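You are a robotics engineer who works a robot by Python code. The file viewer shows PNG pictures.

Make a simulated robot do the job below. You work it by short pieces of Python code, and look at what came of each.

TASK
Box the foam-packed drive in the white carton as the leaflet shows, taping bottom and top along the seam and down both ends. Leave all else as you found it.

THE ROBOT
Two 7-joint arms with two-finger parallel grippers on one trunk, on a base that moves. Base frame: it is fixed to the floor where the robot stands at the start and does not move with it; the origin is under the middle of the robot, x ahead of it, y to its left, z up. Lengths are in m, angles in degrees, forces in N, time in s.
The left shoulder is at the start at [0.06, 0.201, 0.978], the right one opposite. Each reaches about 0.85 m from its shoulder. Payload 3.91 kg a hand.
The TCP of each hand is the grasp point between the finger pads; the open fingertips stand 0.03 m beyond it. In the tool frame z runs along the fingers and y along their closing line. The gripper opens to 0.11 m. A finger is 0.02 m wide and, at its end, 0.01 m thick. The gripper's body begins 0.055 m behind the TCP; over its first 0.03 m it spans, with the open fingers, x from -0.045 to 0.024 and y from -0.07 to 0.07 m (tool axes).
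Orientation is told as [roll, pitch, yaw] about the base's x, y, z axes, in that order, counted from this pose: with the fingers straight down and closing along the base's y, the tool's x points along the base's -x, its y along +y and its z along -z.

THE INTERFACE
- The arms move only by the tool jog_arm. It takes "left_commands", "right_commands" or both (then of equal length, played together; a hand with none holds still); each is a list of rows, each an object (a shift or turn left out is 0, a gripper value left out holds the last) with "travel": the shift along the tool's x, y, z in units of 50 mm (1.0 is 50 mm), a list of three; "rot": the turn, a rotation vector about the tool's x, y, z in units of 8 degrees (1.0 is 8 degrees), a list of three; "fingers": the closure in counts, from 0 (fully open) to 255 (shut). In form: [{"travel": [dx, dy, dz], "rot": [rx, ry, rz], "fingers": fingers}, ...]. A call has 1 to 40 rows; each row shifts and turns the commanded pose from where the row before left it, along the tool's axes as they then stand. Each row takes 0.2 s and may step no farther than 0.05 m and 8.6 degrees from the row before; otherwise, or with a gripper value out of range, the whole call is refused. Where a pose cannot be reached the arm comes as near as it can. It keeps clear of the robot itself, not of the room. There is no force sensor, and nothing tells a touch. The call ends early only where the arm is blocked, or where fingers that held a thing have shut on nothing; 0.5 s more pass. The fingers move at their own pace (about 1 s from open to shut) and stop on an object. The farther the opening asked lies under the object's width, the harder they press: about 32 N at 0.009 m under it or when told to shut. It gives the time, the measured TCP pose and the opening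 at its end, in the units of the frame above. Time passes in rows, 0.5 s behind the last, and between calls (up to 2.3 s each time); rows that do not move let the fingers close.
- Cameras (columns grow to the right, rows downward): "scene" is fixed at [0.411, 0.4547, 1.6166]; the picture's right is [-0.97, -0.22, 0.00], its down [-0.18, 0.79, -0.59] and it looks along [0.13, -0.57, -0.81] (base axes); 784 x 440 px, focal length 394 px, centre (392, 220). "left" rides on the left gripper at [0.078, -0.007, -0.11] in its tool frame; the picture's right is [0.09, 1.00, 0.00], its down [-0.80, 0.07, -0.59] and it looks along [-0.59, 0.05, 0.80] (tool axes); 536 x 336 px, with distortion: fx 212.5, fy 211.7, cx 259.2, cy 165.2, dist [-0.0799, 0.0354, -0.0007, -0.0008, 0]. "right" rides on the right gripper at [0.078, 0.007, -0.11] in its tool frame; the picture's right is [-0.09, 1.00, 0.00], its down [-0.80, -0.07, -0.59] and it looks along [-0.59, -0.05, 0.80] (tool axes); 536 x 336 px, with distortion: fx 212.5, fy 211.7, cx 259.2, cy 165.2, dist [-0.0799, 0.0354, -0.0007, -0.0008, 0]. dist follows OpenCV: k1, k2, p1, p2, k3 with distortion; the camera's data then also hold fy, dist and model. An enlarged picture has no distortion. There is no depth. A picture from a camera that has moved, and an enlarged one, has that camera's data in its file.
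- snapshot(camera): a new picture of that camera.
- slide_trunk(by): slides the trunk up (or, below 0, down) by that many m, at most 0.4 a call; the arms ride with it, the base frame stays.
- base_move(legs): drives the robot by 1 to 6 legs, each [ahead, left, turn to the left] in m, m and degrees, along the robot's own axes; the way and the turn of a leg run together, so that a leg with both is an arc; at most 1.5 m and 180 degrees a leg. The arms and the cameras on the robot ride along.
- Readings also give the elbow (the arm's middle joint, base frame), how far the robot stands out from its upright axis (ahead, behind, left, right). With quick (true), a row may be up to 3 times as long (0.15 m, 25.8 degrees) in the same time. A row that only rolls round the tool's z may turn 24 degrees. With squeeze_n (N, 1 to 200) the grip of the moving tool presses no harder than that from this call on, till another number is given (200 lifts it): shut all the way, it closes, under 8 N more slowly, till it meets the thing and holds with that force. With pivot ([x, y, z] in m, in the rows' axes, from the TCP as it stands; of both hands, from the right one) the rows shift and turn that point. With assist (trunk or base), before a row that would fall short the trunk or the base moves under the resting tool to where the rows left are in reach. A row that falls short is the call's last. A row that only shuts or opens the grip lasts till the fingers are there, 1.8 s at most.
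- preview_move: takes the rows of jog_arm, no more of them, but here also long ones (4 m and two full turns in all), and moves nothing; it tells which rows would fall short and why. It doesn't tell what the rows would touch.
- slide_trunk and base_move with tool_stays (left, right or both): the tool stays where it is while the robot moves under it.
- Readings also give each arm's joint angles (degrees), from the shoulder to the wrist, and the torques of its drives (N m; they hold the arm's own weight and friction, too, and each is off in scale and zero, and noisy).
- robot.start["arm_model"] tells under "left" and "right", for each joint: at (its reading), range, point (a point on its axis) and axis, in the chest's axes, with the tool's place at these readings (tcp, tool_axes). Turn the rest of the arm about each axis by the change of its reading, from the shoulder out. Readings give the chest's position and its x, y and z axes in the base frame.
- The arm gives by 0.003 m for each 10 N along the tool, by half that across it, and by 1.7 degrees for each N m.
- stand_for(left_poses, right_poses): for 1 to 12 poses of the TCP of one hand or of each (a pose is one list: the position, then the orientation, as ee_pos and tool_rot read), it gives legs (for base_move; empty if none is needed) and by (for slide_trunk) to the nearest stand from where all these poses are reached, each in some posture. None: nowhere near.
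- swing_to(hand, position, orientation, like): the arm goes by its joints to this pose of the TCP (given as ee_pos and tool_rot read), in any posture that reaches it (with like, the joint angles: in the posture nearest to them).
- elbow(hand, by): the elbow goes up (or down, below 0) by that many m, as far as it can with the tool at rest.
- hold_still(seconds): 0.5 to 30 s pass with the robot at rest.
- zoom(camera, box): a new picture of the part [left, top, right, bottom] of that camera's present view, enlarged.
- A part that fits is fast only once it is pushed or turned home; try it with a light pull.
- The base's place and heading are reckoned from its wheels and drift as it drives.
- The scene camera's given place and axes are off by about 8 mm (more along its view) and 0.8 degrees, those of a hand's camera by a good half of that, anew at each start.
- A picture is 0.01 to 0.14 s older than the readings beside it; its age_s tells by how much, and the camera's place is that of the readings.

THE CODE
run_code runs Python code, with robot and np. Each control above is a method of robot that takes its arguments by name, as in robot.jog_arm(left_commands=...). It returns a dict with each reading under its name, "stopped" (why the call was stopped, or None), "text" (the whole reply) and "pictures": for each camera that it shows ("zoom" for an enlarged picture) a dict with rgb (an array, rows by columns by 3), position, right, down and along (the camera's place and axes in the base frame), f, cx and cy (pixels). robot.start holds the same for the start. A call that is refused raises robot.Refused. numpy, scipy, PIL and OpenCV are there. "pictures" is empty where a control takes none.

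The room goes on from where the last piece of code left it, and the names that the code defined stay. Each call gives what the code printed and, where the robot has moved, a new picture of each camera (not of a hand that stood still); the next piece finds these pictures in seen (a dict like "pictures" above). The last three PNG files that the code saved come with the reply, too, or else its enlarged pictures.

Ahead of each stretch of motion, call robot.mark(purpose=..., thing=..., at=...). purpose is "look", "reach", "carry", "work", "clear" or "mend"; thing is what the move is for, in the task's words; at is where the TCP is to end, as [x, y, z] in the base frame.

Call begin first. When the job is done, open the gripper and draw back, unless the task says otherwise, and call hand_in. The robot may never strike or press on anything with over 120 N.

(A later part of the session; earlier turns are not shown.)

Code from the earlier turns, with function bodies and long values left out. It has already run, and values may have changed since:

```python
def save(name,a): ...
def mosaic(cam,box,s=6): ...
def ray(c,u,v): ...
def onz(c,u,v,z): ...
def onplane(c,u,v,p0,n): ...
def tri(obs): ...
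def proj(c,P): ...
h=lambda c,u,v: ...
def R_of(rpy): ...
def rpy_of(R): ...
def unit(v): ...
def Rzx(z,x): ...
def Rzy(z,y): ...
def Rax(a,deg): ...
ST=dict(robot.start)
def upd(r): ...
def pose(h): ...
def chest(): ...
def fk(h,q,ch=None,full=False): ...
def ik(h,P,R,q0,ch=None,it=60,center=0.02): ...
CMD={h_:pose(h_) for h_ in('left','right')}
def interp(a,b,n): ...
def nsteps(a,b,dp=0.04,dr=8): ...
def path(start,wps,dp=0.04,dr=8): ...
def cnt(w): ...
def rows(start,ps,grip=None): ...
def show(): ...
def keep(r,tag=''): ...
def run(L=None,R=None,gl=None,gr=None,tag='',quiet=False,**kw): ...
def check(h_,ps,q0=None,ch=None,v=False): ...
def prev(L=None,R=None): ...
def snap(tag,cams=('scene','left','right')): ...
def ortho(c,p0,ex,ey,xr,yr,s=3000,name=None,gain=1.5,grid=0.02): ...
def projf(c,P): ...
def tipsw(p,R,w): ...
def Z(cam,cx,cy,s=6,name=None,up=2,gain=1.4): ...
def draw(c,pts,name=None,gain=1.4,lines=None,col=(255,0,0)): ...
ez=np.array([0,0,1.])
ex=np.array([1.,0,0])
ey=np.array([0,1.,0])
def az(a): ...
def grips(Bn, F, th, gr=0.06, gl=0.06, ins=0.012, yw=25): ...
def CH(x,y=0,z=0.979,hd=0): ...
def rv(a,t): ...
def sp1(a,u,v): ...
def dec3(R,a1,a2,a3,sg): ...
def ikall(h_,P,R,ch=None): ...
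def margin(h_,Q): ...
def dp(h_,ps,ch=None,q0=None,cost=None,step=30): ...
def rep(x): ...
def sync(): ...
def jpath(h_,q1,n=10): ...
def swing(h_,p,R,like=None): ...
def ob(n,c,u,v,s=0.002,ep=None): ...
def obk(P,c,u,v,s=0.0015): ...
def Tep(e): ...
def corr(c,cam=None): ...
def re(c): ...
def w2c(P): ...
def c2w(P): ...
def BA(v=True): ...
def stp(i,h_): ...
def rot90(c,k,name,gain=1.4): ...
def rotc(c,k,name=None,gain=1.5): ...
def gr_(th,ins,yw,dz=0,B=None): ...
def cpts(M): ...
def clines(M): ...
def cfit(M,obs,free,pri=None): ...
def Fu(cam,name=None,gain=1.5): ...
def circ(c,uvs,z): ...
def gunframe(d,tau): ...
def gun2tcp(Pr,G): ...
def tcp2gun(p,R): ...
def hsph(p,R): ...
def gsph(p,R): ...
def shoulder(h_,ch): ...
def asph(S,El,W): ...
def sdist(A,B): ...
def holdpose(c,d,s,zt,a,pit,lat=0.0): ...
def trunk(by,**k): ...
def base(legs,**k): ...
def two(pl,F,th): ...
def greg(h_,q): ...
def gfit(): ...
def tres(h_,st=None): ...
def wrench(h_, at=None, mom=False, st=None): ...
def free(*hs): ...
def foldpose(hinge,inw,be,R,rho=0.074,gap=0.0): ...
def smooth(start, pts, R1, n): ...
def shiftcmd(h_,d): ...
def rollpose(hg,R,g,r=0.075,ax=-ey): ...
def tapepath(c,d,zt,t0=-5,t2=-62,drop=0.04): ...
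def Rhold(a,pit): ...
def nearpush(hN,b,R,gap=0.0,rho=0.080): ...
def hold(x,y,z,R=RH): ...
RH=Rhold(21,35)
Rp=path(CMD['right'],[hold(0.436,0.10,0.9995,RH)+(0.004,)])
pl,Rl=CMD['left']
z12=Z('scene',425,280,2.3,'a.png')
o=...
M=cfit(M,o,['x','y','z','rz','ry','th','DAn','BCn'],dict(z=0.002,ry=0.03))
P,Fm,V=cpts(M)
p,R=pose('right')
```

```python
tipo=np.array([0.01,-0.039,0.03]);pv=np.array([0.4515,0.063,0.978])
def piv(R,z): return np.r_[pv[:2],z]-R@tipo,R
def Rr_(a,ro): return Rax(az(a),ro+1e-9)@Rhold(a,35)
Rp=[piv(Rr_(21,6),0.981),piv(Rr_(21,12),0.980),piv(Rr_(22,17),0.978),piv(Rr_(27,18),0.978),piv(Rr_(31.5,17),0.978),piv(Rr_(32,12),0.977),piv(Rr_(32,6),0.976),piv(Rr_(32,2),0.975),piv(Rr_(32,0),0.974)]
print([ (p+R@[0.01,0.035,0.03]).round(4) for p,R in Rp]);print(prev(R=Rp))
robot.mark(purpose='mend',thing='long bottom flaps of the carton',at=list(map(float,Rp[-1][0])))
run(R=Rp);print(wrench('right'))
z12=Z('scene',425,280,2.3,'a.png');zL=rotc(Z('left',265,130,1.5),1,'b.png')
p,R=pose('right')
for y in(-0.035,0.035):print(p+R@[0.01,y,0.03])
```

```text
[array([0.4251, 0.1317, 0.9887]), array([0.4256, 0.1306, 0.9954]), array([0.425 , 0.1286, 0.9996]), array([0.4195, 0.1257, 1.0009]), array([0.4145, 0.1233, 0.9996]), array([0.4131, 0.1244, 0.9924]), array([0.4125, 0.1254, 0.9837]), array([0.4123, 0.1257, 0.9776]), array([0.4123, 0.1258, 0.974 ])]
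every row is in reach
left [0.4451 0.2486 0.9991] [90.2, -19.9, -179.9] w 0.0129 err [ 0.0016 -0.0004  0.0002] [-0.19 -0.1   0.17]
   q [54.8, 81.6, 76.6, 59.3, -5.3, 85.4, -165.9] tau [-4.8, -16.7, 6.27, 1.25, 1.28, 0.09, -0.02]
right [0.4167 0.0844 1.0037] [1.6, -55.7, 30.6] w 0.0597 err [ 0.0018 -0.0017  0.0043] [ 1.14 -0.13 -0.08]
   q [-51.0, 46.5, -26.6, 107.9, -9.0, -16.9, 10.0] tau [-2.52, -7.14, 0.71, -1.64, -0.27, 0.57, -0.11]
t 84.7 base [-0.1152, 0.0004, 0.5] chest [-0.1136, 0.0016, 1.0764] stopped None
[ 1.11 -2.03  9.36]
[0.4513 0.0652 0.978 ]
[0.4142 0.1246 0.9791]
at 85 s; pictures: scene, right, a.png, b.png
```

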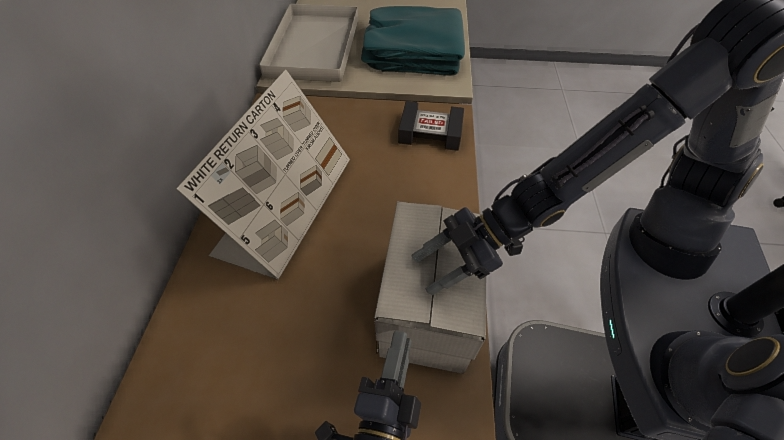

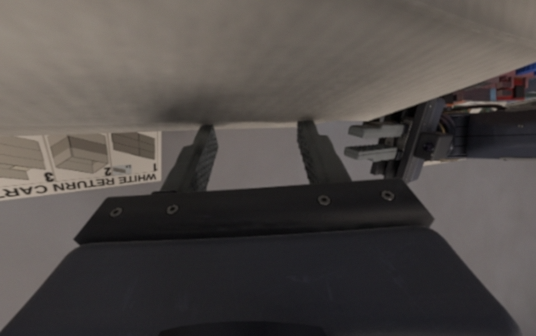

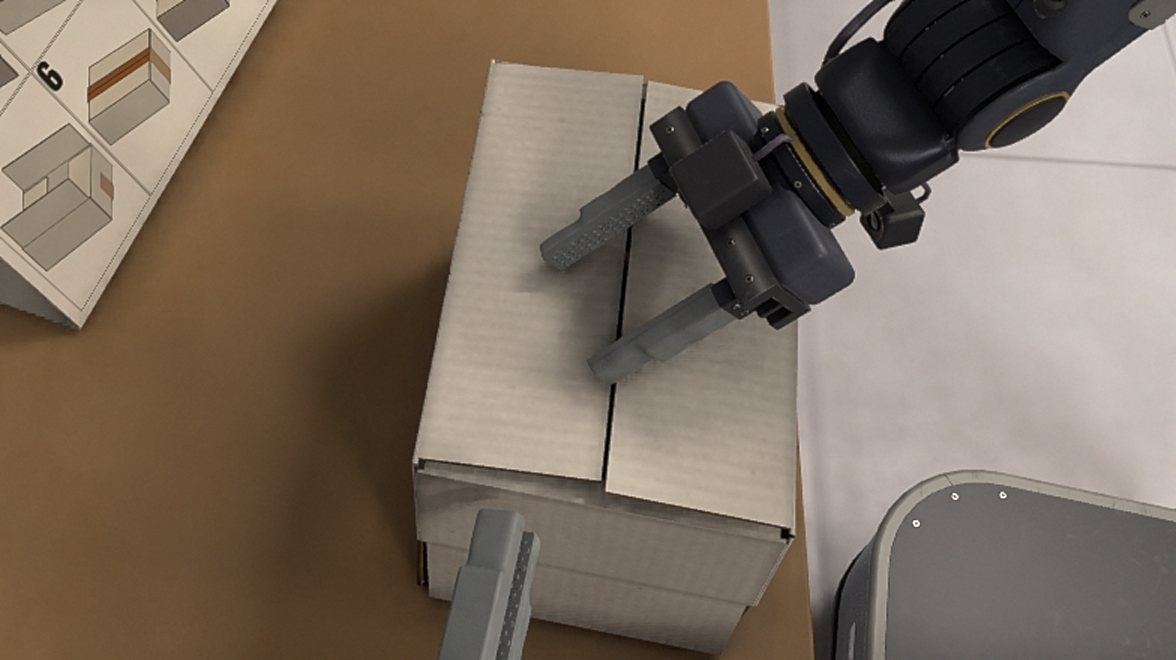

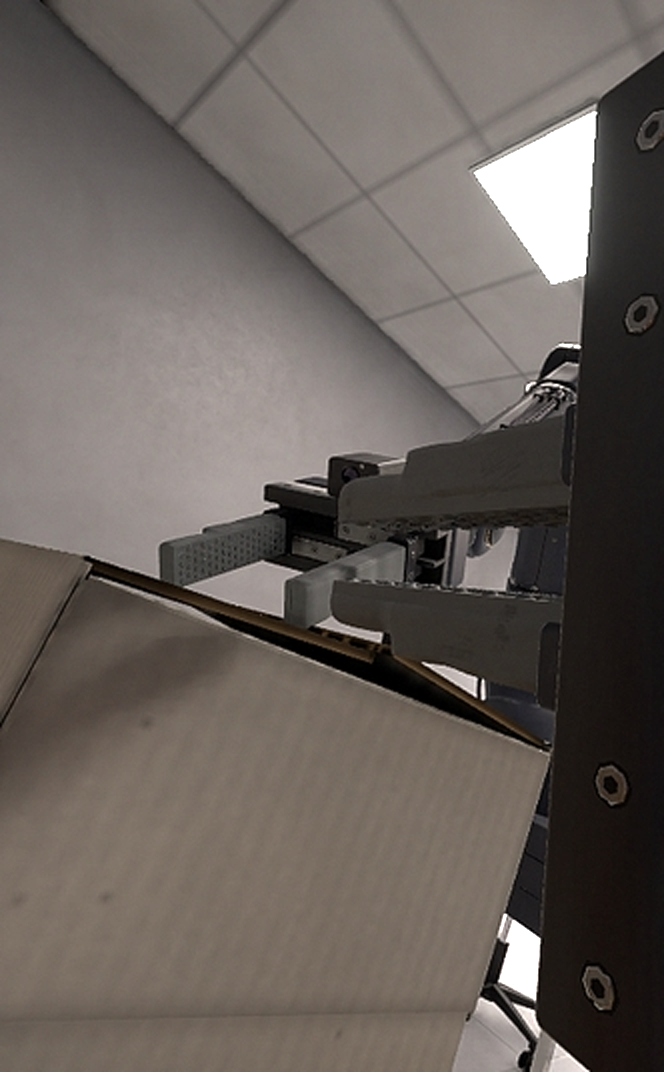

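```python
pr,Rr=CMD['right']
robot.mark(purpose='work',thing='long bottom flaps of the carton',at=list(map(float,pr-0.006*ez)))
run(R=path(CMD['right'],[(pr-0.006*ez-0.002*ex,None,0.003)]));print(wrench('right'))
z12=Z('scene',430,285,2.3,'a.png');zL=rotc(Z('left',200,110,1.5),1,'b.png');z13=Z('scene',432,300,6,'c.png')
p,R=pose('right')
for y in(-0.035,0.035):print(p+R@[0.01,y,0.03])
```

```text
left [0.445  0.2488 0.9991] [90.1, -19.9, -179.9] w 0.0129 err [ 0.0015 -0.0002  0.0002] [-0.09 -0.1   0.13]
   q [54.8, 81.6, 76.6, 59.4, -5.4, 85.3, -166.0] tau [-4.83, -16.32, 6.01, 0.82, 1.27, 0.15, -0.04]
right [0.4151 0.0851 0.9985] [0.2, -55.8, 31.9] w 0.0595 err [ 0.0022 -0.001   0.0051] [ 0.52 -0.62  0.06]
   q [-51.7, 47.4, -27.4, 108.4, -8.4, -18.1, 9.5] tau [-3.39, -6.75, 0.7, -0.96, -0.11, 0.99, 0.01]
t 85.6 base [-0.1152, 0.0005, 0.5] chest [-0.1135, 0.0017, 1.0765] stopped None
[ 3.32 -0.93  9.32]
[0.4499 0.0657 0.9733]
[0.4128 0.125  0.9734]
at 86 s; pictures: scene, right, a.png, b.png, c.png
```

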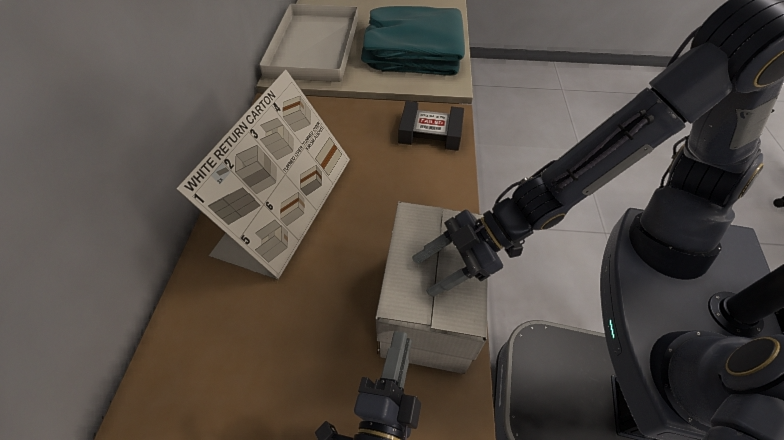

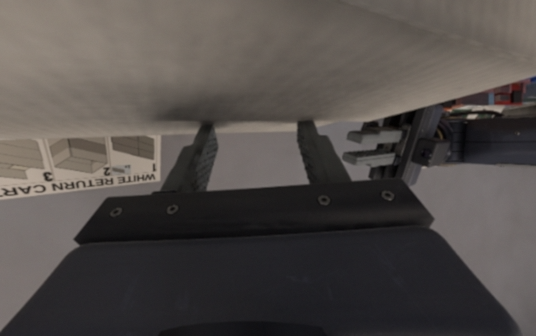

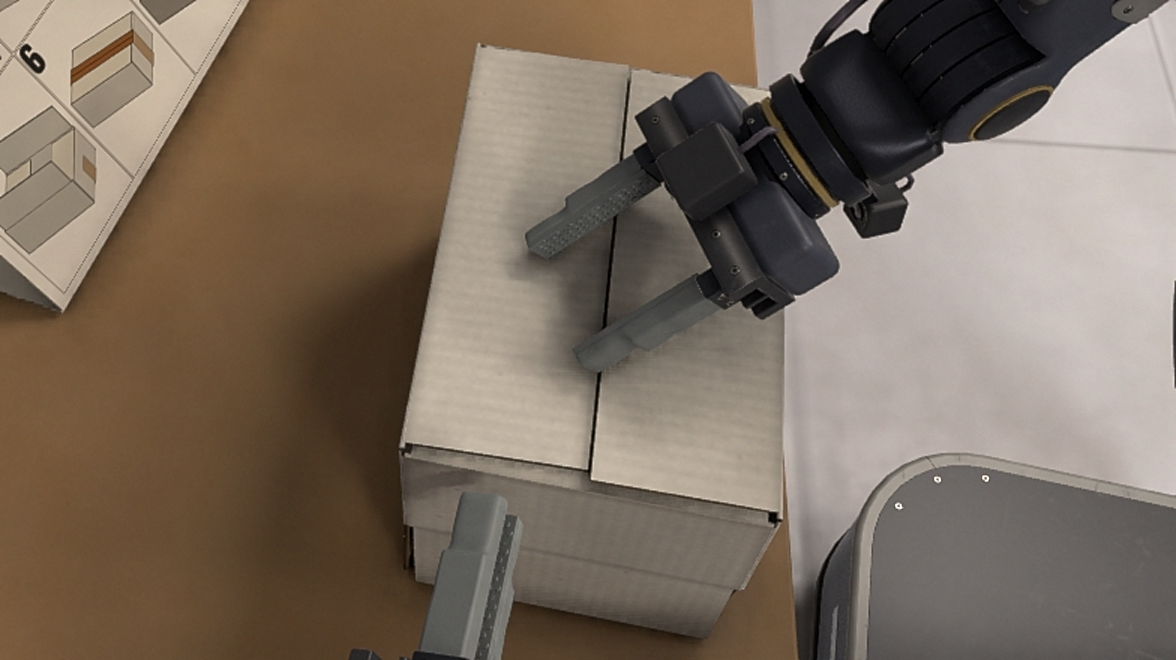

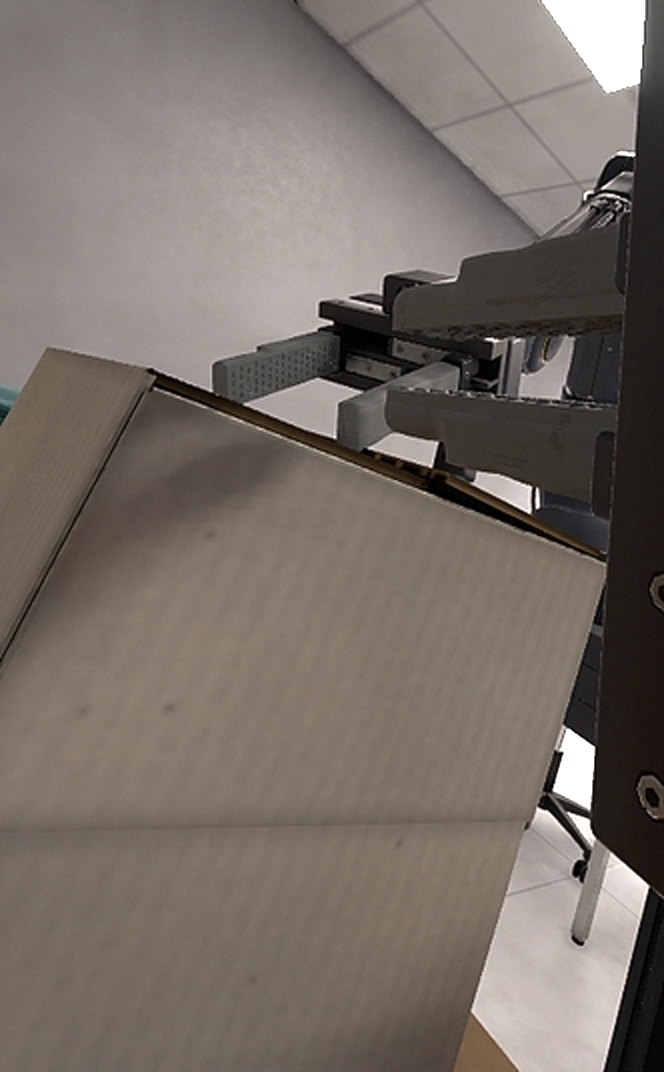

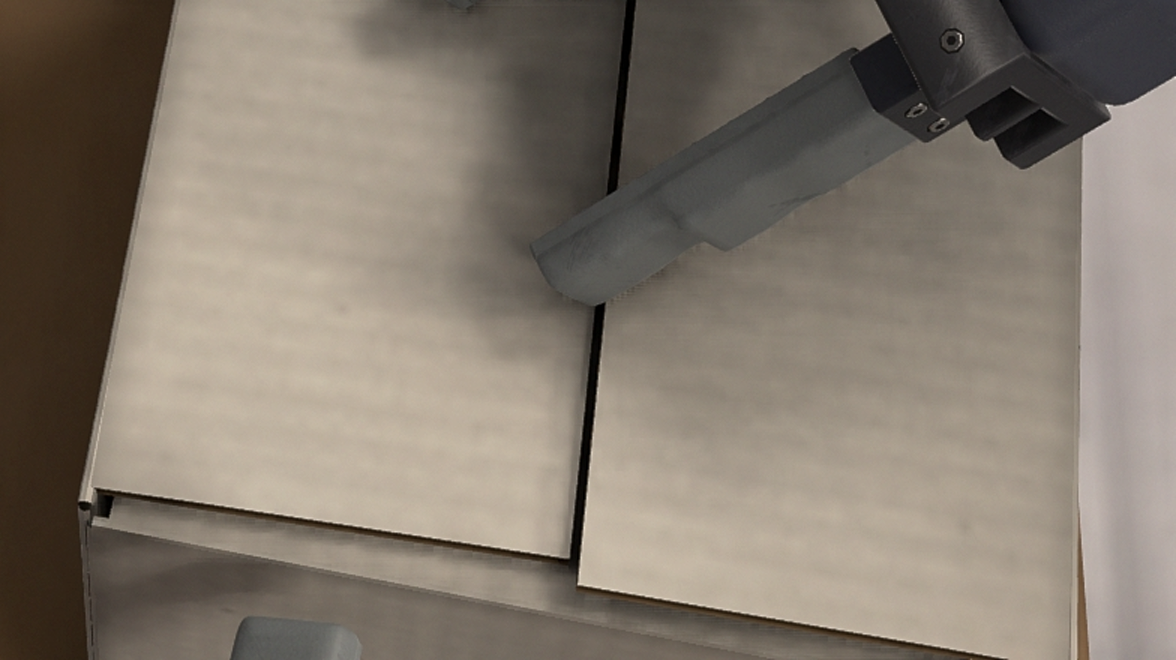

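```python
M.update(DAn=89,BCn=88)
o=[('DAnAt',z12,629,65),('BCnBt',z12,632,70),('DAnDt',z13,570,557),('BCnCt',z13,578,584),('DAnDh',z13,79,502),('DAnAh',z12,478,44),('BCnCh',z12,782,516),('CDfDt',z12,417,579),('CDfCt',z12,706,638),('CDfDh',z12,414,527),('CDfCh',z12,733,590),('DAfDt',z12,405,568),
('DAnAh',zL,47,348),('DAnDh',zL,146,368),('DAnDt',zL,432,482),('BCnCt',zL,438,471)]
M=cfit(M,o,['x','y','z','rz','ry','th','DAn','BCn','DAf'],dict(z=0.002,ry=0.01))
P,Fm,V=cpts(M);print(V,P['DAnAt'],P['DAnDt'],P['BCnBt'],P['BCnCt'])
ch=chest()
G0=np.stack([az(22.4),az(112.4),ez],1);PR0=w2c([0.764,0.440,0.806]);gp=gun2tcp(PR0,G0);print(gp[0])
pre=(gp[0]-0.05*gp[1][:,2]+0.03*ez,gp[1])
Lp=path(CMD['left'],[([0.45,0.30,0.98],CMD['left'][1]),pre,gp,(gp[0]+0.1*ez,gp[1])])
x=dp('left',Lp,q0=np.array(ST['left_joint angles']));print(rep(x));print(x[0][::3].round());print(prev(Lp))
```

```text
{'x': 0.4145, 'y': 0.0577, 'z': 0.919, 'rz': 0.0773, 'ry': 0.0034, 'th': 87.7, 'DAn': 90.7, 'BCn': 88.1, 'DAf': -2.3}
[0.1 1.4 0.8 2.2 3.1 1.8 2.5 0.8 0.9 1.2 1.2 0.8 2.1 1.4 2.  6.2]
[[-0.0034 -0.0001 -1.    ]
 [-0.0772  0.997   0.0001]
 [ 0.997   0.0772 -0.0034]]
{'B': array([ 0.3346, -0.0758,  0.9193]), 'C': array([0.3145, 0.1843, 0.9194]), 'A': array([ 0.5145, -0.069 ,  0.9187]), 'D': array([0.4944, 0.1911, 0.9188])} [ 0.425  -0.0729  0.9714] [0.4053 0.1812 0.9714] [ 0.424  -0.0659  0.9755] [0.4043 0.1882 0.9755]
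[0.5295 0.382  0.812 ]
(np.float64(19.0), array([63., 26., 44., 45., 19., 17., 12.]), np.float64(12.0), array([  55.,   88.,   89.,   54.,  -18.,   92., -160.]), array([  46.,   57.,   48.,   91., -129.,   45.,  -92.]))
[[  55.   88.   89.   54.  -18.   92. -160.]
 [  57.   91.  102.   54.  -41.   93. -159.]
 [  61.   89.  103.   66.  -61.   82. -157.]
 [  65.   84.   97.   80.  -78.   68. -150.]
 [  66.   78.   87.   91. -102.   57. -133.]
 [  59.   69.   67.   98. -132.   52. -102.]
 [  47.   70.   45.   86. -145.   45.  -84.]
 [  46.   57.   48.   91. -129.   45.  -92.]]
every row is in reach
at 86 s; pictures: scene
```

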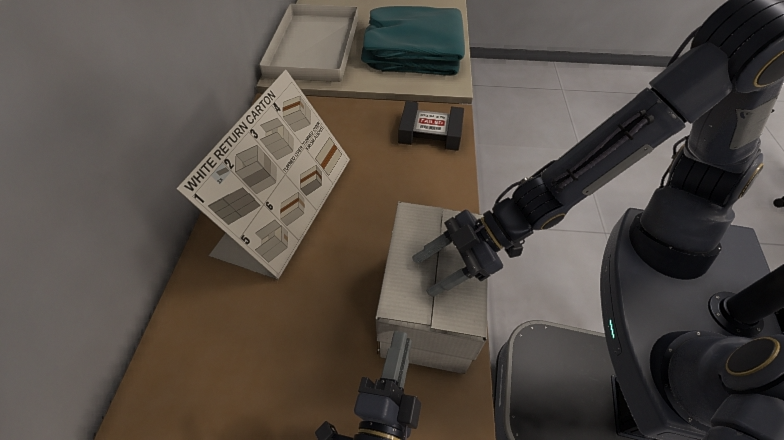

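```python
c=np.array([0.4145,0.0577,0]);d=az(94.4);ZT=0.9735
Qr,El,W=ikall('right',*pose('right'));k=(Qr[:,1]>0)&(Qr[:,5]<0);Qr=Qr[k];El=El[k];print(ST['right_elbow'],W)
SL=shoulder('left',ch);SR=shoulder('right',ch)
tp=tapepath(c,d,ZT,-5)
for q,e in list(zip(Qr,El))[::3]:
    RS=np.vstack([hsph(*pose('right')),np.c_[asph(SR,e,W)[0],[0.05]*8]])
    print(q.round(),e.round(2),np.array([sdist(RS,np.vstack([hsph(*t),gsph(*t)])) for t in tp[:6]]).round(3))
print(np.array([sdist(hsph(*pose('right')),np.vstack([hsph(*t),gsph(*t)])) for t in tp[:6]]).round(3))
print([ (t[0]-0.205*t[1][:,2]).round(2) for t in tp])
```

```text
[0.0947, -0.0963, 1.3615] [ 0.2715 -0.0051  1.1137]
[ -79.  115. -106.  109.  -40.  -73.  119.] [0.   0.13 1.04] [ 0.058  0.065  0.05   0.014 -0.019 -0.026]
[-81. 106. -97. 109. -44. -67. 111.] [-0.01  0.14  1.1 ] [ 0.058  0.065  0.05   0.014 -0.019 -0.026]
[-82.  97. -90. 109. -47. -59. 103.] [-0.01  0.13  1.15] [ 0.058  0.065  0.05   0.014 -0.019 -0.026]
[-81.  88. -82. 109. -49. -52.  95.] [-0.    0.11  1.2 ] [ 0.058  0.065  0.05   0.014 -0.019 -0.026]
[-79.  78. -74. 109. -49. -44.  86.] [0.01 0.08 1.25] [ 0.058  0.065  0.05   0.014 -0.019 -0.026]
[-76.  70. -66. 109. -48. -37.  76.] [0.02 0.05 1.29] [ 0.058  0.065  0.05   0.014 -0.019 -0.026]
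[-71.  61. -56. 109. -43. -29.  63.] [0.04 0.01 1.32] [ 0.05   0.065  0.05   0.014 -0.019 -0.026]
[-64.  54. -45. 109. -34. -23.  45.] [ 0.07 -0.03  1.35] [ 0.039  0.055  0.05   0.014 -0.019 -0.026]
[-55.  48. -32. 109. -16. -19.  19.] [ 0.09 -0.08  1.36] [ 0.027  0.034  0.03   0.013 -0.019 -0.026]
[-43.  45. -16. 109.   9. -18. -14.] [ 0.12 -0.13  1.36] [ 0.006  0.015  0.013  0.003 -0.019 -0.026]
[-30.  43.   1. 109.  29. -21. -42.] [ 0.15 -0.17  1.35] [-0.014 -0.     0.002  0.001 -0.019 -0.026]
[-16.  45.  18. 109.  41. -27. -62.] [ 0.18 -0.21  1.32] [-0.03  -0.009 -0.     0.008 -0.019 -0.026]
[ -5.  49.  34. 109.  47. -34. -76.] [ 0.2  -0.25  1.29] [-0.035 -0.003  0.008  0.014 -0.019 -0.026]
[  4.  55.  47. 109.  49. -42. -87.] [ 0.22 -0.28  1.25] [-0.027  0.01   0.024  0.014 -0.019 -0.026]
[ 11.  63.  58. 109.  49. -50. -97.] [ 0.24 -0.3   1.2 ] [-0.01   0.028  0.043  0.014 -0.019 -0.026]
[  15.   71.   67.  109.   48.  -57. -105.] [ 0.26 -0.31  1.15] [ 0.01   0.049  0.05   0.014 -0.019 -0.026]
[  19.   80.   75.  109.   45.  -65. -113.] [ 0.26 -0.32  1.1 ] [ 0.031  0.053  0.05   0.014 -0.019 -0.026]
[  20.   89.   83.  109.   42.  -72. -121.] [ 0.26 -0.31  1.04] [ 0.042  0.051  0.05   0.014 -0.019 -0.026]
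[  21.   98.   91.  109.   37.  -78. -129.] [ 0.26 -0.29  0.99] [ 0.053  0.054  0.05   0.014 -0.019 -0.026]
[  20.  107.   98.  109.   32.  -84. -137.] [ 0.25 -0.27  0.94] [ 0.058  0.063  0.05   0.014 -0.019 -0.026]
[  18.  117.  107.  109.   26.  -89. -146.] [ 0.23 -0.23  0.9 ] [ 0.058  0.065  0.05   0.014 -0.019 -0.026]
[ 0.058  0.065  0.05   0.014 -0.019 -0.026]
[array([ 0.29, -0.09,  1.33]), array([ 0.29, -0.09,  1.37]), array([ 0.29, -0.08,  1.38]), array([ 0.28, -0.04,  1.38]), array([0.28, 0.01, 1.38]), array([0.27, 0.15, 1.37]), array([0.26, 0.3 , 1.33]), array([0.25, 0.43, 1.26]), array([0.24, 0.51, 1.2 ]), array([0.24, 0.52, 1.19]), array([0.24, 0.52, 1.13]), array([0.25, 0.4 , 1.25]), array([0.26, 0.28, 1.3 ])]
at 86 s; pictures: none, as the robot has not moved
```

```python
pl,Rl=CMD['left']
Lp=smooth(CMD['left'],[[0.45,0.33,1.0],[0.48,0.36,0.97],pre[0]],pre[1],nsteps(CMD['left'],pre,dr=8))
print(len(Lp),prev(Lp),min(hsph(*p)[:,1].min() for p in Lp))
pr,Rr=CMD['right']
robot.mark(purpose='reach',thing='tape gun',at=list(map(float,gp[0])))
if 'every' in prev(Lp): run(Lp,[(pr-0.0025*ez,Rr)],gl={5:0.055})
print(wrench('right'))
zL=Z('left',265,140,1.7,'a.png')
```

```text
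15 every row is in reach 0.25460991929966453
left [0.4949 0.3655 0.8737] [0.0, 50.0, -157.6] w 0.0544 err [ 0.0008 -0.0019 -0.0004] [-0. -0.  0.]
   q [35.3, 51.1, 26.5, 98.4, -139.4, 38.6, -65.8] tau [-4.15, -15.21, 4.64, -2.13, -0.47, 0.47, 0.03]
right [0.4154 0.086  0.9985] [0.0, -56.1, 32.0] w 0.0595 err [ 0.0025 -0.0001  0.0076] [ 0.58 -0.93 -0.  ]
   q [-51.9, 47.6, -27.6, 108.6, -8.2, -18.6, 9.4] tau [-2.08, -4.89, 0.76, 0.3, -0.14, 2.05, 0.07]
t 89.2 base [-0.1152, 0.0005, 0.5] chest [-0.1138, 0.0014, 1.076] stopped None
[ 2.18 -0.92 14.5 ]
at 89 s; pictures: scene, left, a.png
```

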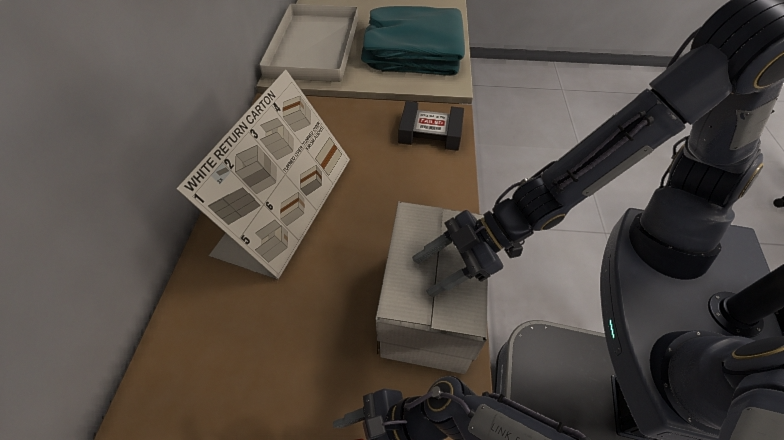

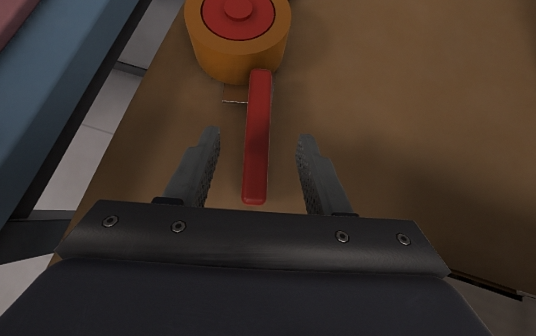

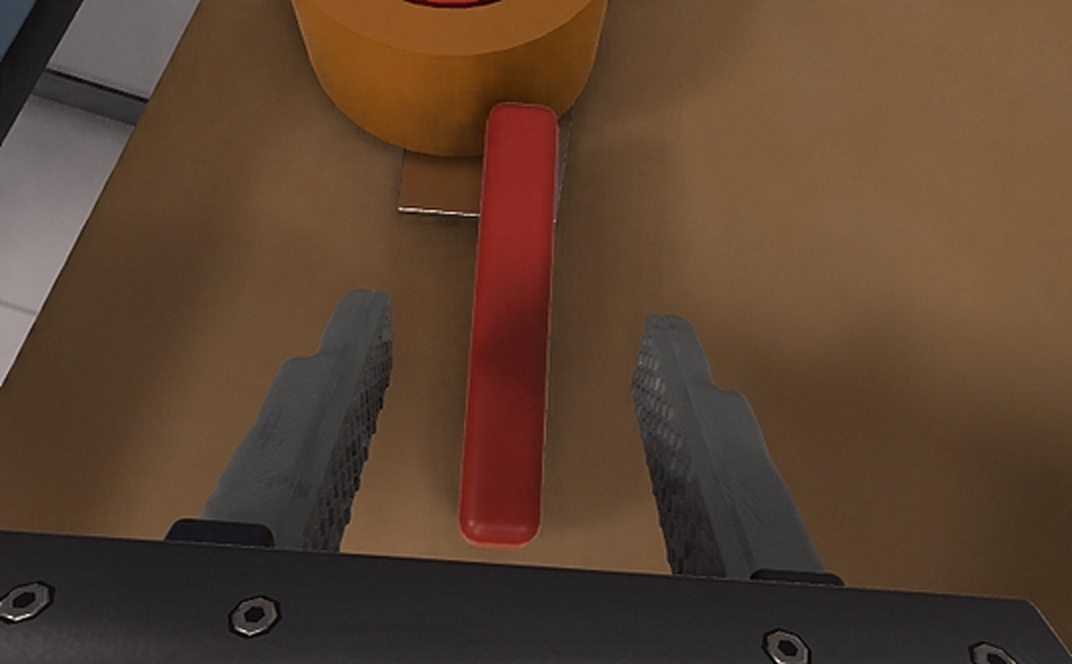

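```python
free('left')
ob('pc',zL,399,209);PT=BA();zL=re(zL);print(PT['pc'],PT['hub'])
PR0=w2c([0.764,0.440,0.806])
for uv in((488,120),(558,125),(461,505),(541,510),(523,102),(500,535)): print(G0.T@(onz(zL,*uv,0.820)-PR0))
print(gun2tcp(PR0,G0)[0])
GUN_HOME=(c2w(PR0),22.4)
```

```text
scene [ 0.0005 -0.0037  0.0187] [ 0.9141 -0.0079 -0.5264]
left [ 0.0004 -0.0055  0.0071] [ 0.0369 -0.4347 -0.2682]
right [0.0017 0.0052 0.0014] [0.0708 0.2099 0.0436]
[ 0.0019 -0.0045 -0.0012]
[('rightmp', 'r', 1.3), ('rf', 's', 1.3)]
[0.5671 0.443  0.7816] [0.6409 0.4585 0.8363]
[-0.1701  0.0425  0.014 ]
[-0.1696  0.0212  0.014 ]
[-0.2866  0.0416  0.014 ]
[-0.2865  0.0204  0.014 ]
[-0.1627  0.0323  0.014 ]
[-0.2937  0.0308  0.014 ]
[0.5298 0.3828 0.812 ]
at 89 s; pictures: none, as the robot has not moved
```

```python
gp=gun2tcp(PR0,G0)
robot.mark(purpose='reach',thing='tape gun',at=list(map(float,gp[0])))
Lp=interp(CMD['left'],gp,4)+[gp]
run(Lp,gl={4:0});GUN_TCP=(c2w(pose('left')[0]),pose('left')[1])
zG0=Z('left',255,60,1.7,'a.png')
robot.mark(purpose='carry',thing='tape gun',at=list(map(float,gp[0]+[-0.02,0,0.16])))
run(path(CMD['left'],[(gp[0]+[0,0,0.03],None,0.015),(gp[0]+[-0.02,0,0.16],None)]))
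print(wrench('left',mom=True))
zG1=Z('left',255,60,1.7,'b.png')
```

```text
left [0.5297 0.3813 0.8137] [0.0, 49.8, -157.7] w 0.0217 err [-0.0001 -0.0015  0.0017] [-0.08  0.18 -0.1 ]
   q [35.0, 62.1, 23.9, 85.9, -144.0, 35.3, -65.6] tau [-5.39, -15.79, 4.45, -1.84, -0.18, 0.27, -0.04]
right [0.4153 0.0861 0.9985] [0.0, -56.2, 32.1] w 0.0595 err [0.0024 0.     0.0076] [ 0.64 -1.02  0.1 ]
   q [-51.9, 47.6, -27.6, 108.6, -8.2, -18.6, 9.4] tau [-2.34, -5.16, 0.7, 0.48, -0.16, 2.17, 0.04]
t 91.6 base [-0.1152, 0.0005, 0.5] chest [-0.1138, 0.0015, 1.076] stopped None
left [0.5107 0.3806 0.9718] [0.1, 48.9, -157.5] w 0.0217 err [ 0.0009 -0.0022 -0.0002] [-0.48  0.99  0.02]
   q [28.6, 38.1, 21.7, 94.7, -112.5, 29.3, -85.8] tau [-5.22, -16.7, 4.83, -5.85, -1.02, 0.23, -0.03]
right [0.4153 0.0861 0.9985] [0.0, -56.0, 32.2] w 0.0595 err [0.0024 0.     0.0076] [ 0.53 -0.85  0.2 ]
   q [-51.8, 47.7, -27.5, 108.6, -8.2, -18.7, 9.4] tau [-2.21, -5.23, 0.76, 0.39, -0.14, 2.14, 0.06]
t 93.3 base [-0.1152, 0.0005, 0.5] chest [-0.1136, 0.0016, 1.0768] stopped None
[-1.04  0.07 -1.98 -0.47  0.89 -0.09]
at 93 s; pictures: scene, left, a.png, b.png
```

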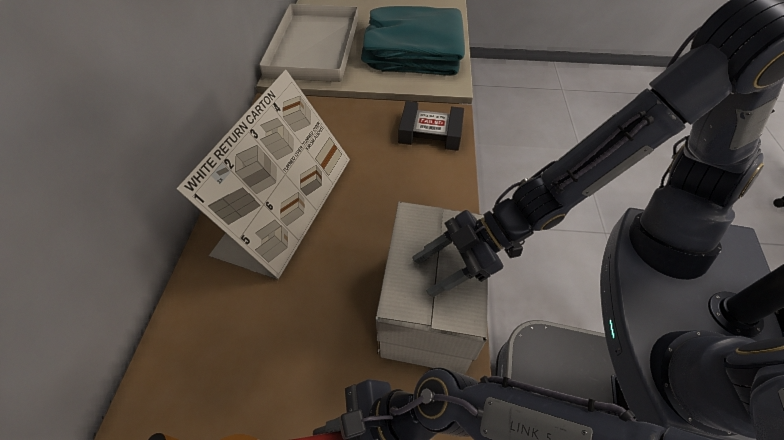

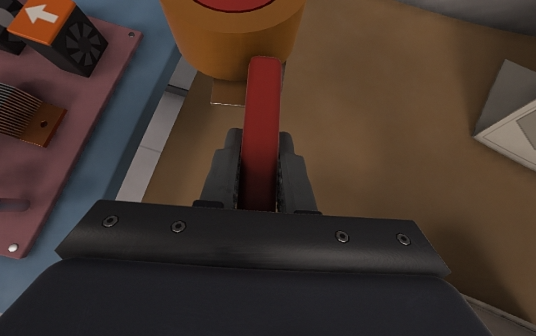

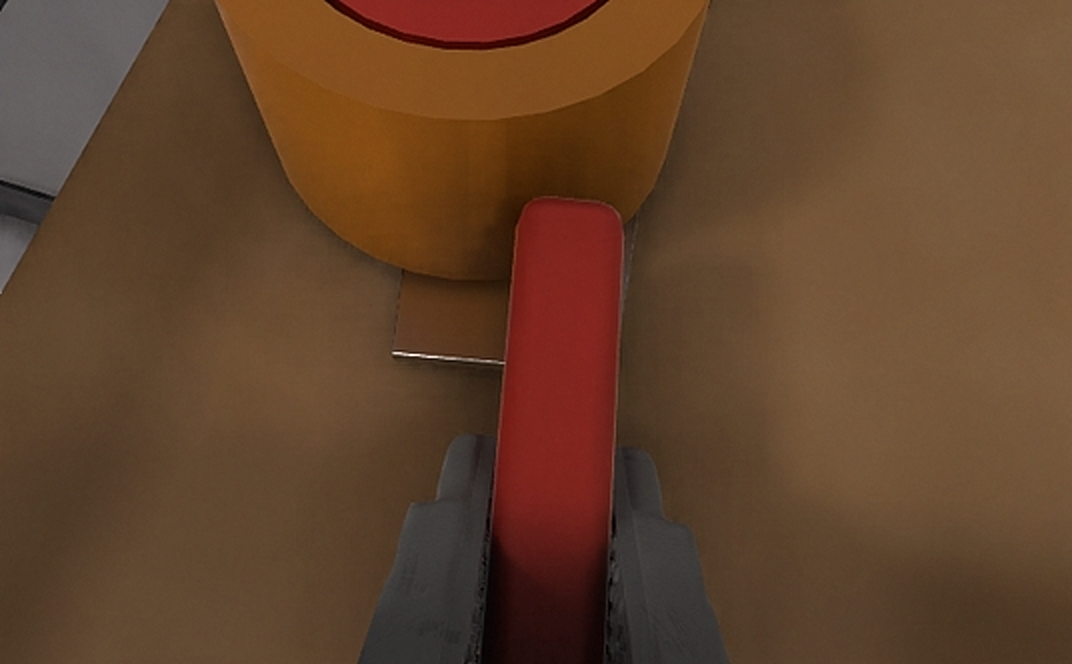

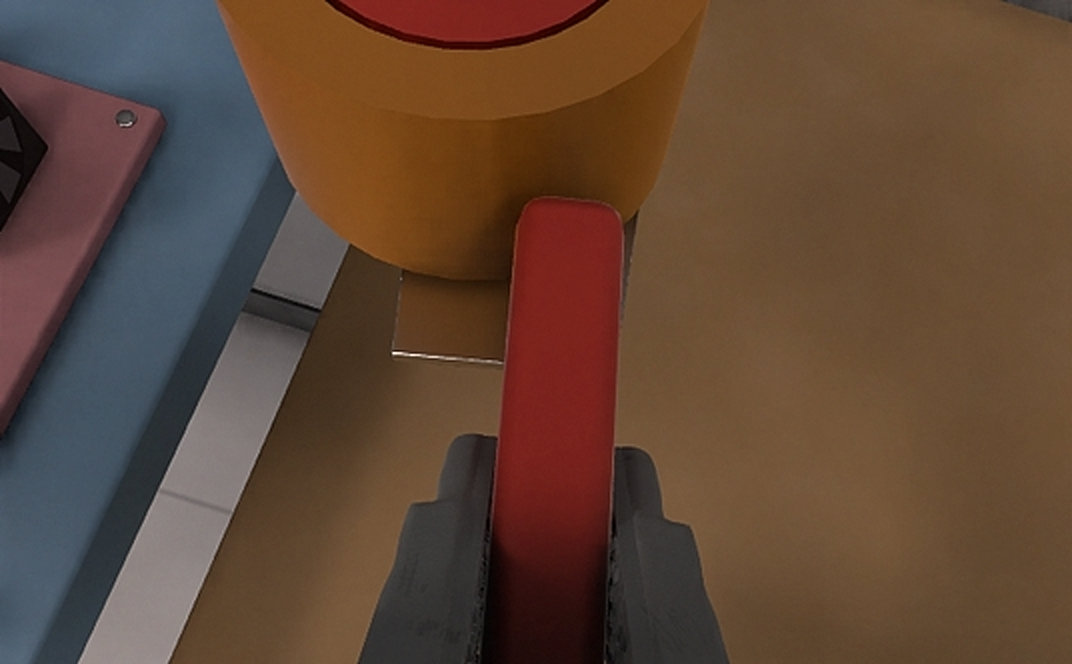

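```python
pg=w2c(GUN_TCP[0]);g_=G0.T@(pg-PR0);print(g_)
ph=np.radians(49.8);GRIP=(np.array([g_[0],0.0313,g_[2]]),Rzx([np.sin(ph),0,-np.cos(ph)],[np.cos(ph),0,np.sin(ph)]))
un=np.cross(ez,d)
def gpose(s,z,tau,lat=0): return np.r_[c[:2],ZT+z]+s*d+lat*un,gunframe(d,tau)
def gpath(wps,dp_=0.03,dr=6):
    out=[];a=tcp2gun(*CMD['left'])
    for w in wps:
        n=max(nsteps(a,w,w[2] if len(w)>2 else dp_,dr),nsteps(gun2tcp(*a),gun2tcp(*w[:2]),0.045,dr));out+=interp(a,w,n);a=w[:2]
    return [gun2tcp(*g) for g in out]
Lp=gpath([gpose(0.20,0.06,-20,-0.15),gpose(0.0,0.04,0,-0.11),gpose(-0.10,0.035,3,-0.06),gpose(-0.17,0.02,5,0)],0.04,8)
x=dp('left',Lp+tp,q0=np.array(ST['left_joint angles']));print(rep(x));print(len(Lp),prev(Lp+tp[:4]))
RS=np.vstack([hsph(*pose('right')),np.c_[asph(SR,np.array(ST['right_elbow']),W)[0],[0.05]*8]])
print(np.array([sdist(RS,np.vstack([hsph(*t),gsph(*t)])) for t in Lp]).round(3))
```

```text
[-0.2387  0.0296  0.0077]
(np.float64(82.8), array([ 34.,  34.,  41.,  39., 100.,  40., 126.]), np.float64(33.0), array([ 63.,  84.,  97.,  98.,  39., -75.,  46.]), array([-71.,  12., -79., 105.,  15.,  31., -11.]))
36 left hand would fall short: row 20, 21, 22, 23, 24, 25, 26, 27, 32, 33, 34, 35, 36, 37, 38, 39, 40 (row 20: joint 5, 7 at its end (1 is at the shoulder); short by 0.008 m and 3.0 degrees; another posture of the arm reaches the last pose; with assist the robot looks for a place from which the rows are in reach)
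[0.171 0.188 0.207 0.227 0.248 0.268 0.279 0.285 0.291 0.297 0.302 0.294 0.282 0.271 0.259 0.248 0.237 0.227 0.217 0.207 0.197 0.187 0.178 0.152
 0.127 0.104 0.084 0.068 0.058 0.058 0.061 0.06  0.06  0.064 0.075 0.088]
at 93 s; pictures: scene
```

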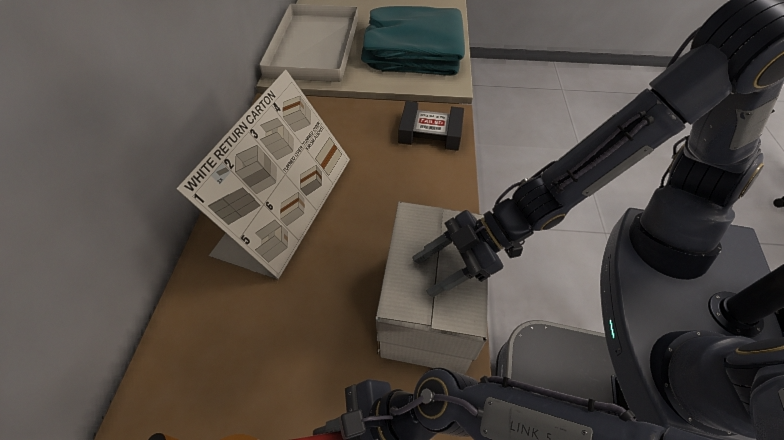

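```python
pl,Rl=CMD['left']
w1=gun2tcp(*gpose(0.22,0.05,-20,-0.12))
zm=unit(Rl[:,2]+w1[1][:,2]);Rm=Rzx(zm,[0,1,0.1])
Lp=path(CMD['left'],[([0.50,0.38,1.15],Rm),w1],dp=0.045,dr=8.3)
_c=CMD['left'];CMD['left']=w1
Lp+=gpath([gpose(0.0,0.035,0,-0.105),gpose(-0.10,0.03,3,-0.06),gpose(-0.17,0.02,5,0)],0.04,8);CMD['left']=_c
x=dp('left',Lp+tp,q0=np.array(ST['left_joint angles']),cost=lambda i,El,W:3*(El[:,1]<0.12));print(rep(x));print(len(Lp),prev(Lp[1::2]+tp[:4]))
print(prev(Lp[2::3]+tp))
print(np.array([sdist(RS,np.vstack([hsph(*t),gsph(*t)])) for t in Lp]).round(3),np.array([(gsph(*t)[:,2]-gsph(*t)[:,3]).min() for t in Lp]).round(2))
```

```text
(np.float64(20.7), array([42., 34., 30., 39., 58., 26., 81.]), np.float64(34.0), array([  30.,   36.,   24.,   94., -106.,   29.,  -85.]), array([ 65.,  47., 107., 105., -81.,  70.,  56.]))
36 every row is in reach
every row is in reach
[0.169 0.181 0.195 0.21  0.226 0.234 0.242 0.252 0.26  0.258 0.257 0.257 0.258 0.26  0.247 0.232 0.218 0.205 0.193 0.183 0.175 0.171 0.17  0.144
 0.121 0.096 0.073 0.057 0.049 0.052 0.058 0.059 0.062 0.065 0.076 0.088] [0.92 0.93 0.94 0.95 0.96 0.97 0.98 0.99 1.   1.   1.   1.   0.99 0.99 0.98 0.98 0.97 0.97 0.98 0.98 0.99 1.   1.01 1.01 1.   1.   1.   1.   1.
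 0.99 0.99 0.99 0.99 0.99 0.98 0.98]
at 93 s; pictures: scene
```

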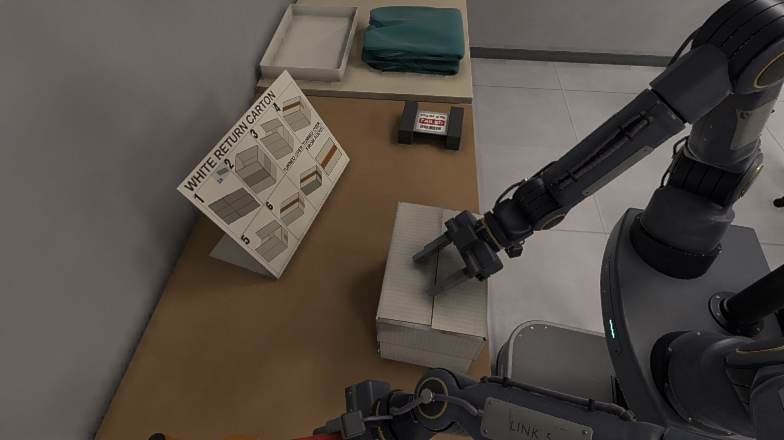

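```python
robot.mark(purpose='carry',thing='tape gun',at=list(map(float,Lp[-1][0])))
Lrest=Lp[31:]
run(Lp[:31]);print(ST['left_elbow'],wrench('left',mom=True))
def gunlines():
    Pr,G=tcp2gun(*pose('left'));Ls=[];a=np.radians(np.arange(0,361,20))
    for cc,r in(([0,0,0.026],0.012),([0,0,-0.026],0.012),([-0.1053,0.0594,0.024],0.054)):
        q=[Pr+G@(np.array(cc)+r*np.array([np.cos(t),np.sin(t),0])) for t in a];Ls+=list(zip(q[:-1],q[1:]))
    Ls.append((Pr+G@[-0.0122,0.0255,0.026],Pr+G@[-0.0122,0.0255,-0.026]));return Ls
def Zat(cam,P,s,name=None,gain=1.4,k=0,lines=None):
    c0=corr(robot.snapshot(camera=cam)['pictures'][cam],cam);u,v=projf(c0,P)[0];z=Z(cam,u,v,s)
    if k: z=rotc(z,k)
    if name: draw(z,None,name,gain,lines)
    return z
Pr,G=tcp2gun(*pose('left'));print(Pr)
zS=Zat('scene',Pr+0.03*ez,4,'a.png',lines=gunlines());zR=Zat('right',Pr,2.2,'b.png',k=2,lines=gunlines())
```

```text
left [ 0.5054 -0.0053  1.2459] [0.9, -39.9, 4.0] w 0.0217 err [ 0.0036 -0.0007  0.001 ] [-0.33  0.27  0.18]
   q [-27.9, 42.4, 19.6, 53.1, -57.6, 72.9, 48.5] tau [-5.69, -16.14, 2.8, -6.46, -0.75, -0.8, 0.1]
right [0.4152 0.0861 0.9985] [0.1, -56.2, 32.1] w 0.0599 err [0.0023 0.     0.0076] [ 0.68 -0.99  0.18]
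   q [-51.9, 47.7, -27.6, 108.6, -8.2, -18.7, 9.4] tau [-1.68, -5.12, 0.14, 0.57, -0.02, 2.32, 0.05]
t 100.2 base [-0.1152, 0.0005, 0.5] chest [-0.1142, 0.0002, 1.0778] stopped None
[0.1418, 0.1908, 1.347] [ 2.27 -0.38 -2.65  0.14  0.51  0.01]
[0.5091 0.0293 1.0076]
at 100 s; pictures: scene, left, a.png, b.png
```

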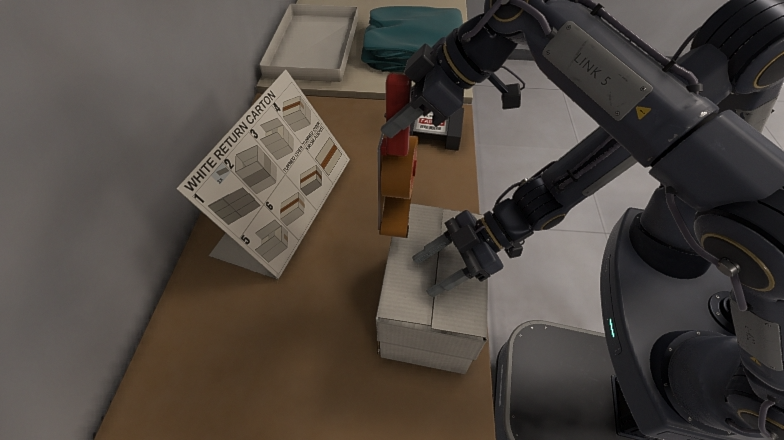

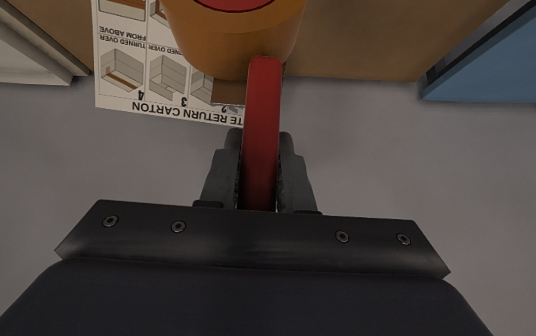

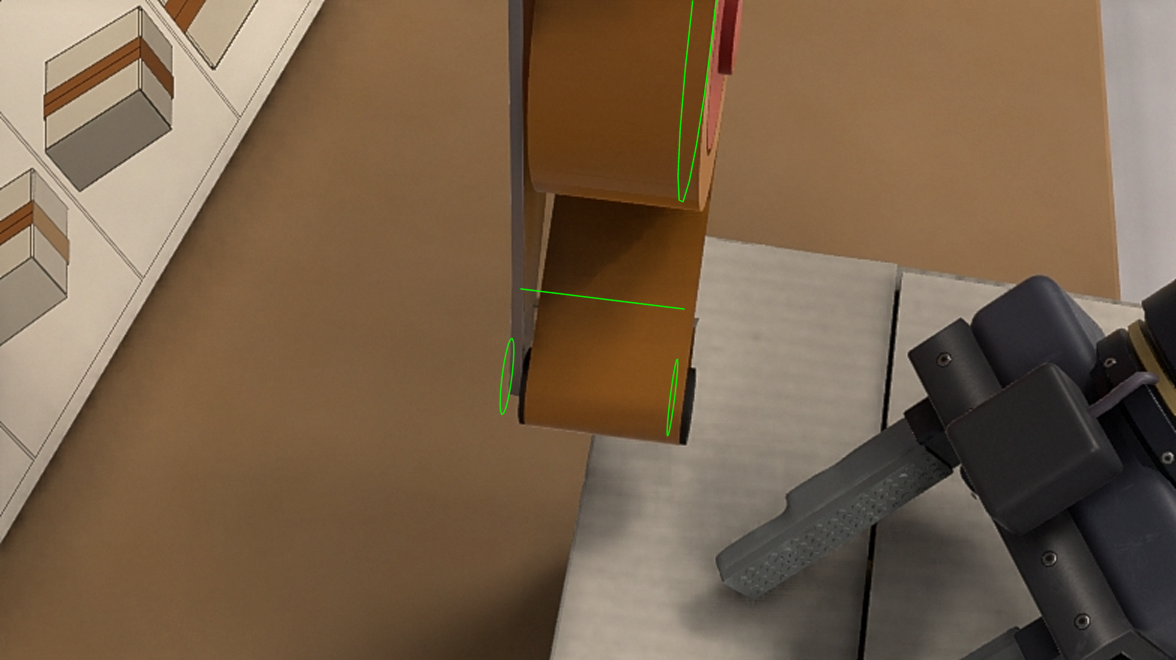

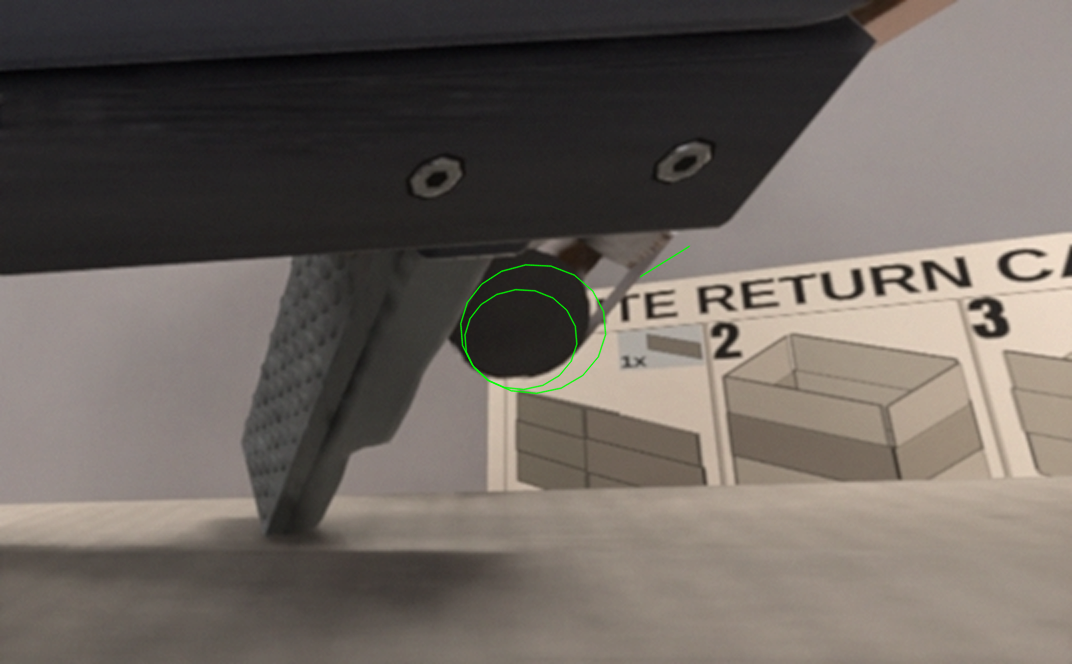

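```python
X,e=tri([(zS,688,406),(zR,518,314)]);off=X-(Pr+0.026*G[:,2]);print(X,e,off,G.T@off)
Pc,Gc=tcp2gun(*CMD['left']);offc=X-0.026*G[:,2]-Pc;print(offc)
shiftcmd('left',offc);OFFM=off
print('seam ends',onz(zS,897,265,ZT),onz(zS,902,272,ZT+0.003),np.r_[c[:2],0]-0.129*d)
Lp=gpath([gpose(-0.10,0.03,3,-0.06),gpose(-0.158,0.015,5,0)],0.03,8)
run(Lp)
Pr,G=tcp2gun(*pose('left'));print(Pr,tcp2gun(*CMD['left'])[0])
zS=Zat('scene',Pr+0.0*ez,5,'a.png');zR=Zat('right',Pr,2.2,'b.png',k=2)
```

```text
[0.4775 0.0296 1.0098] [0.001, 0.001] [-0.0057  0.0024  0.002 ] [-0.002  -0.0029  0.0055]
[-0.0034  0.0003  0.0028]
seam ends [ 0.4244 -0.069   0.9735] [ 0.4222 -0.0639  0.9765] [ 0.4244 -0.0709  0.    ]
left [ 0.4292 -0.1545  1.2205] [6.1, -39.8, 0.7] w 0.0217 err [ 0.0063 -0.0022 -0.003 ] [-0.33  0.21  0.23]
   q [-45.8, 54.6, 18.2, 45.2, -62.4, 83.5, 60.3] tau [-4.41, -17.92, 1.8, -6.38, -0.98, -0.57, -0.02]
right [0.4151 0.086  0.9985] [0.2, -56.2, 32.1] w 0.06 err [ 0.0022 -0.0001  0.0076] [ 0.73 -0.96  0.27]
   q [-51.9, 47.8, -27.5, 108.5, -8.2, -18.7, 9.4] tau [-1.1, -5.91, 0.05, 0.99, -0.11, 2.3, 0.06]
t 102.3 base [-0.1152, 0.0005, 0.5] chest [-0.1144, -0.0003, 1.0777] stopped None
[ 0.4318 -0.1034  0.9852] [ 0.4266 -0.0998  0.9885]
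at 102 s; pictures: scene, left, a.png, b.png
```

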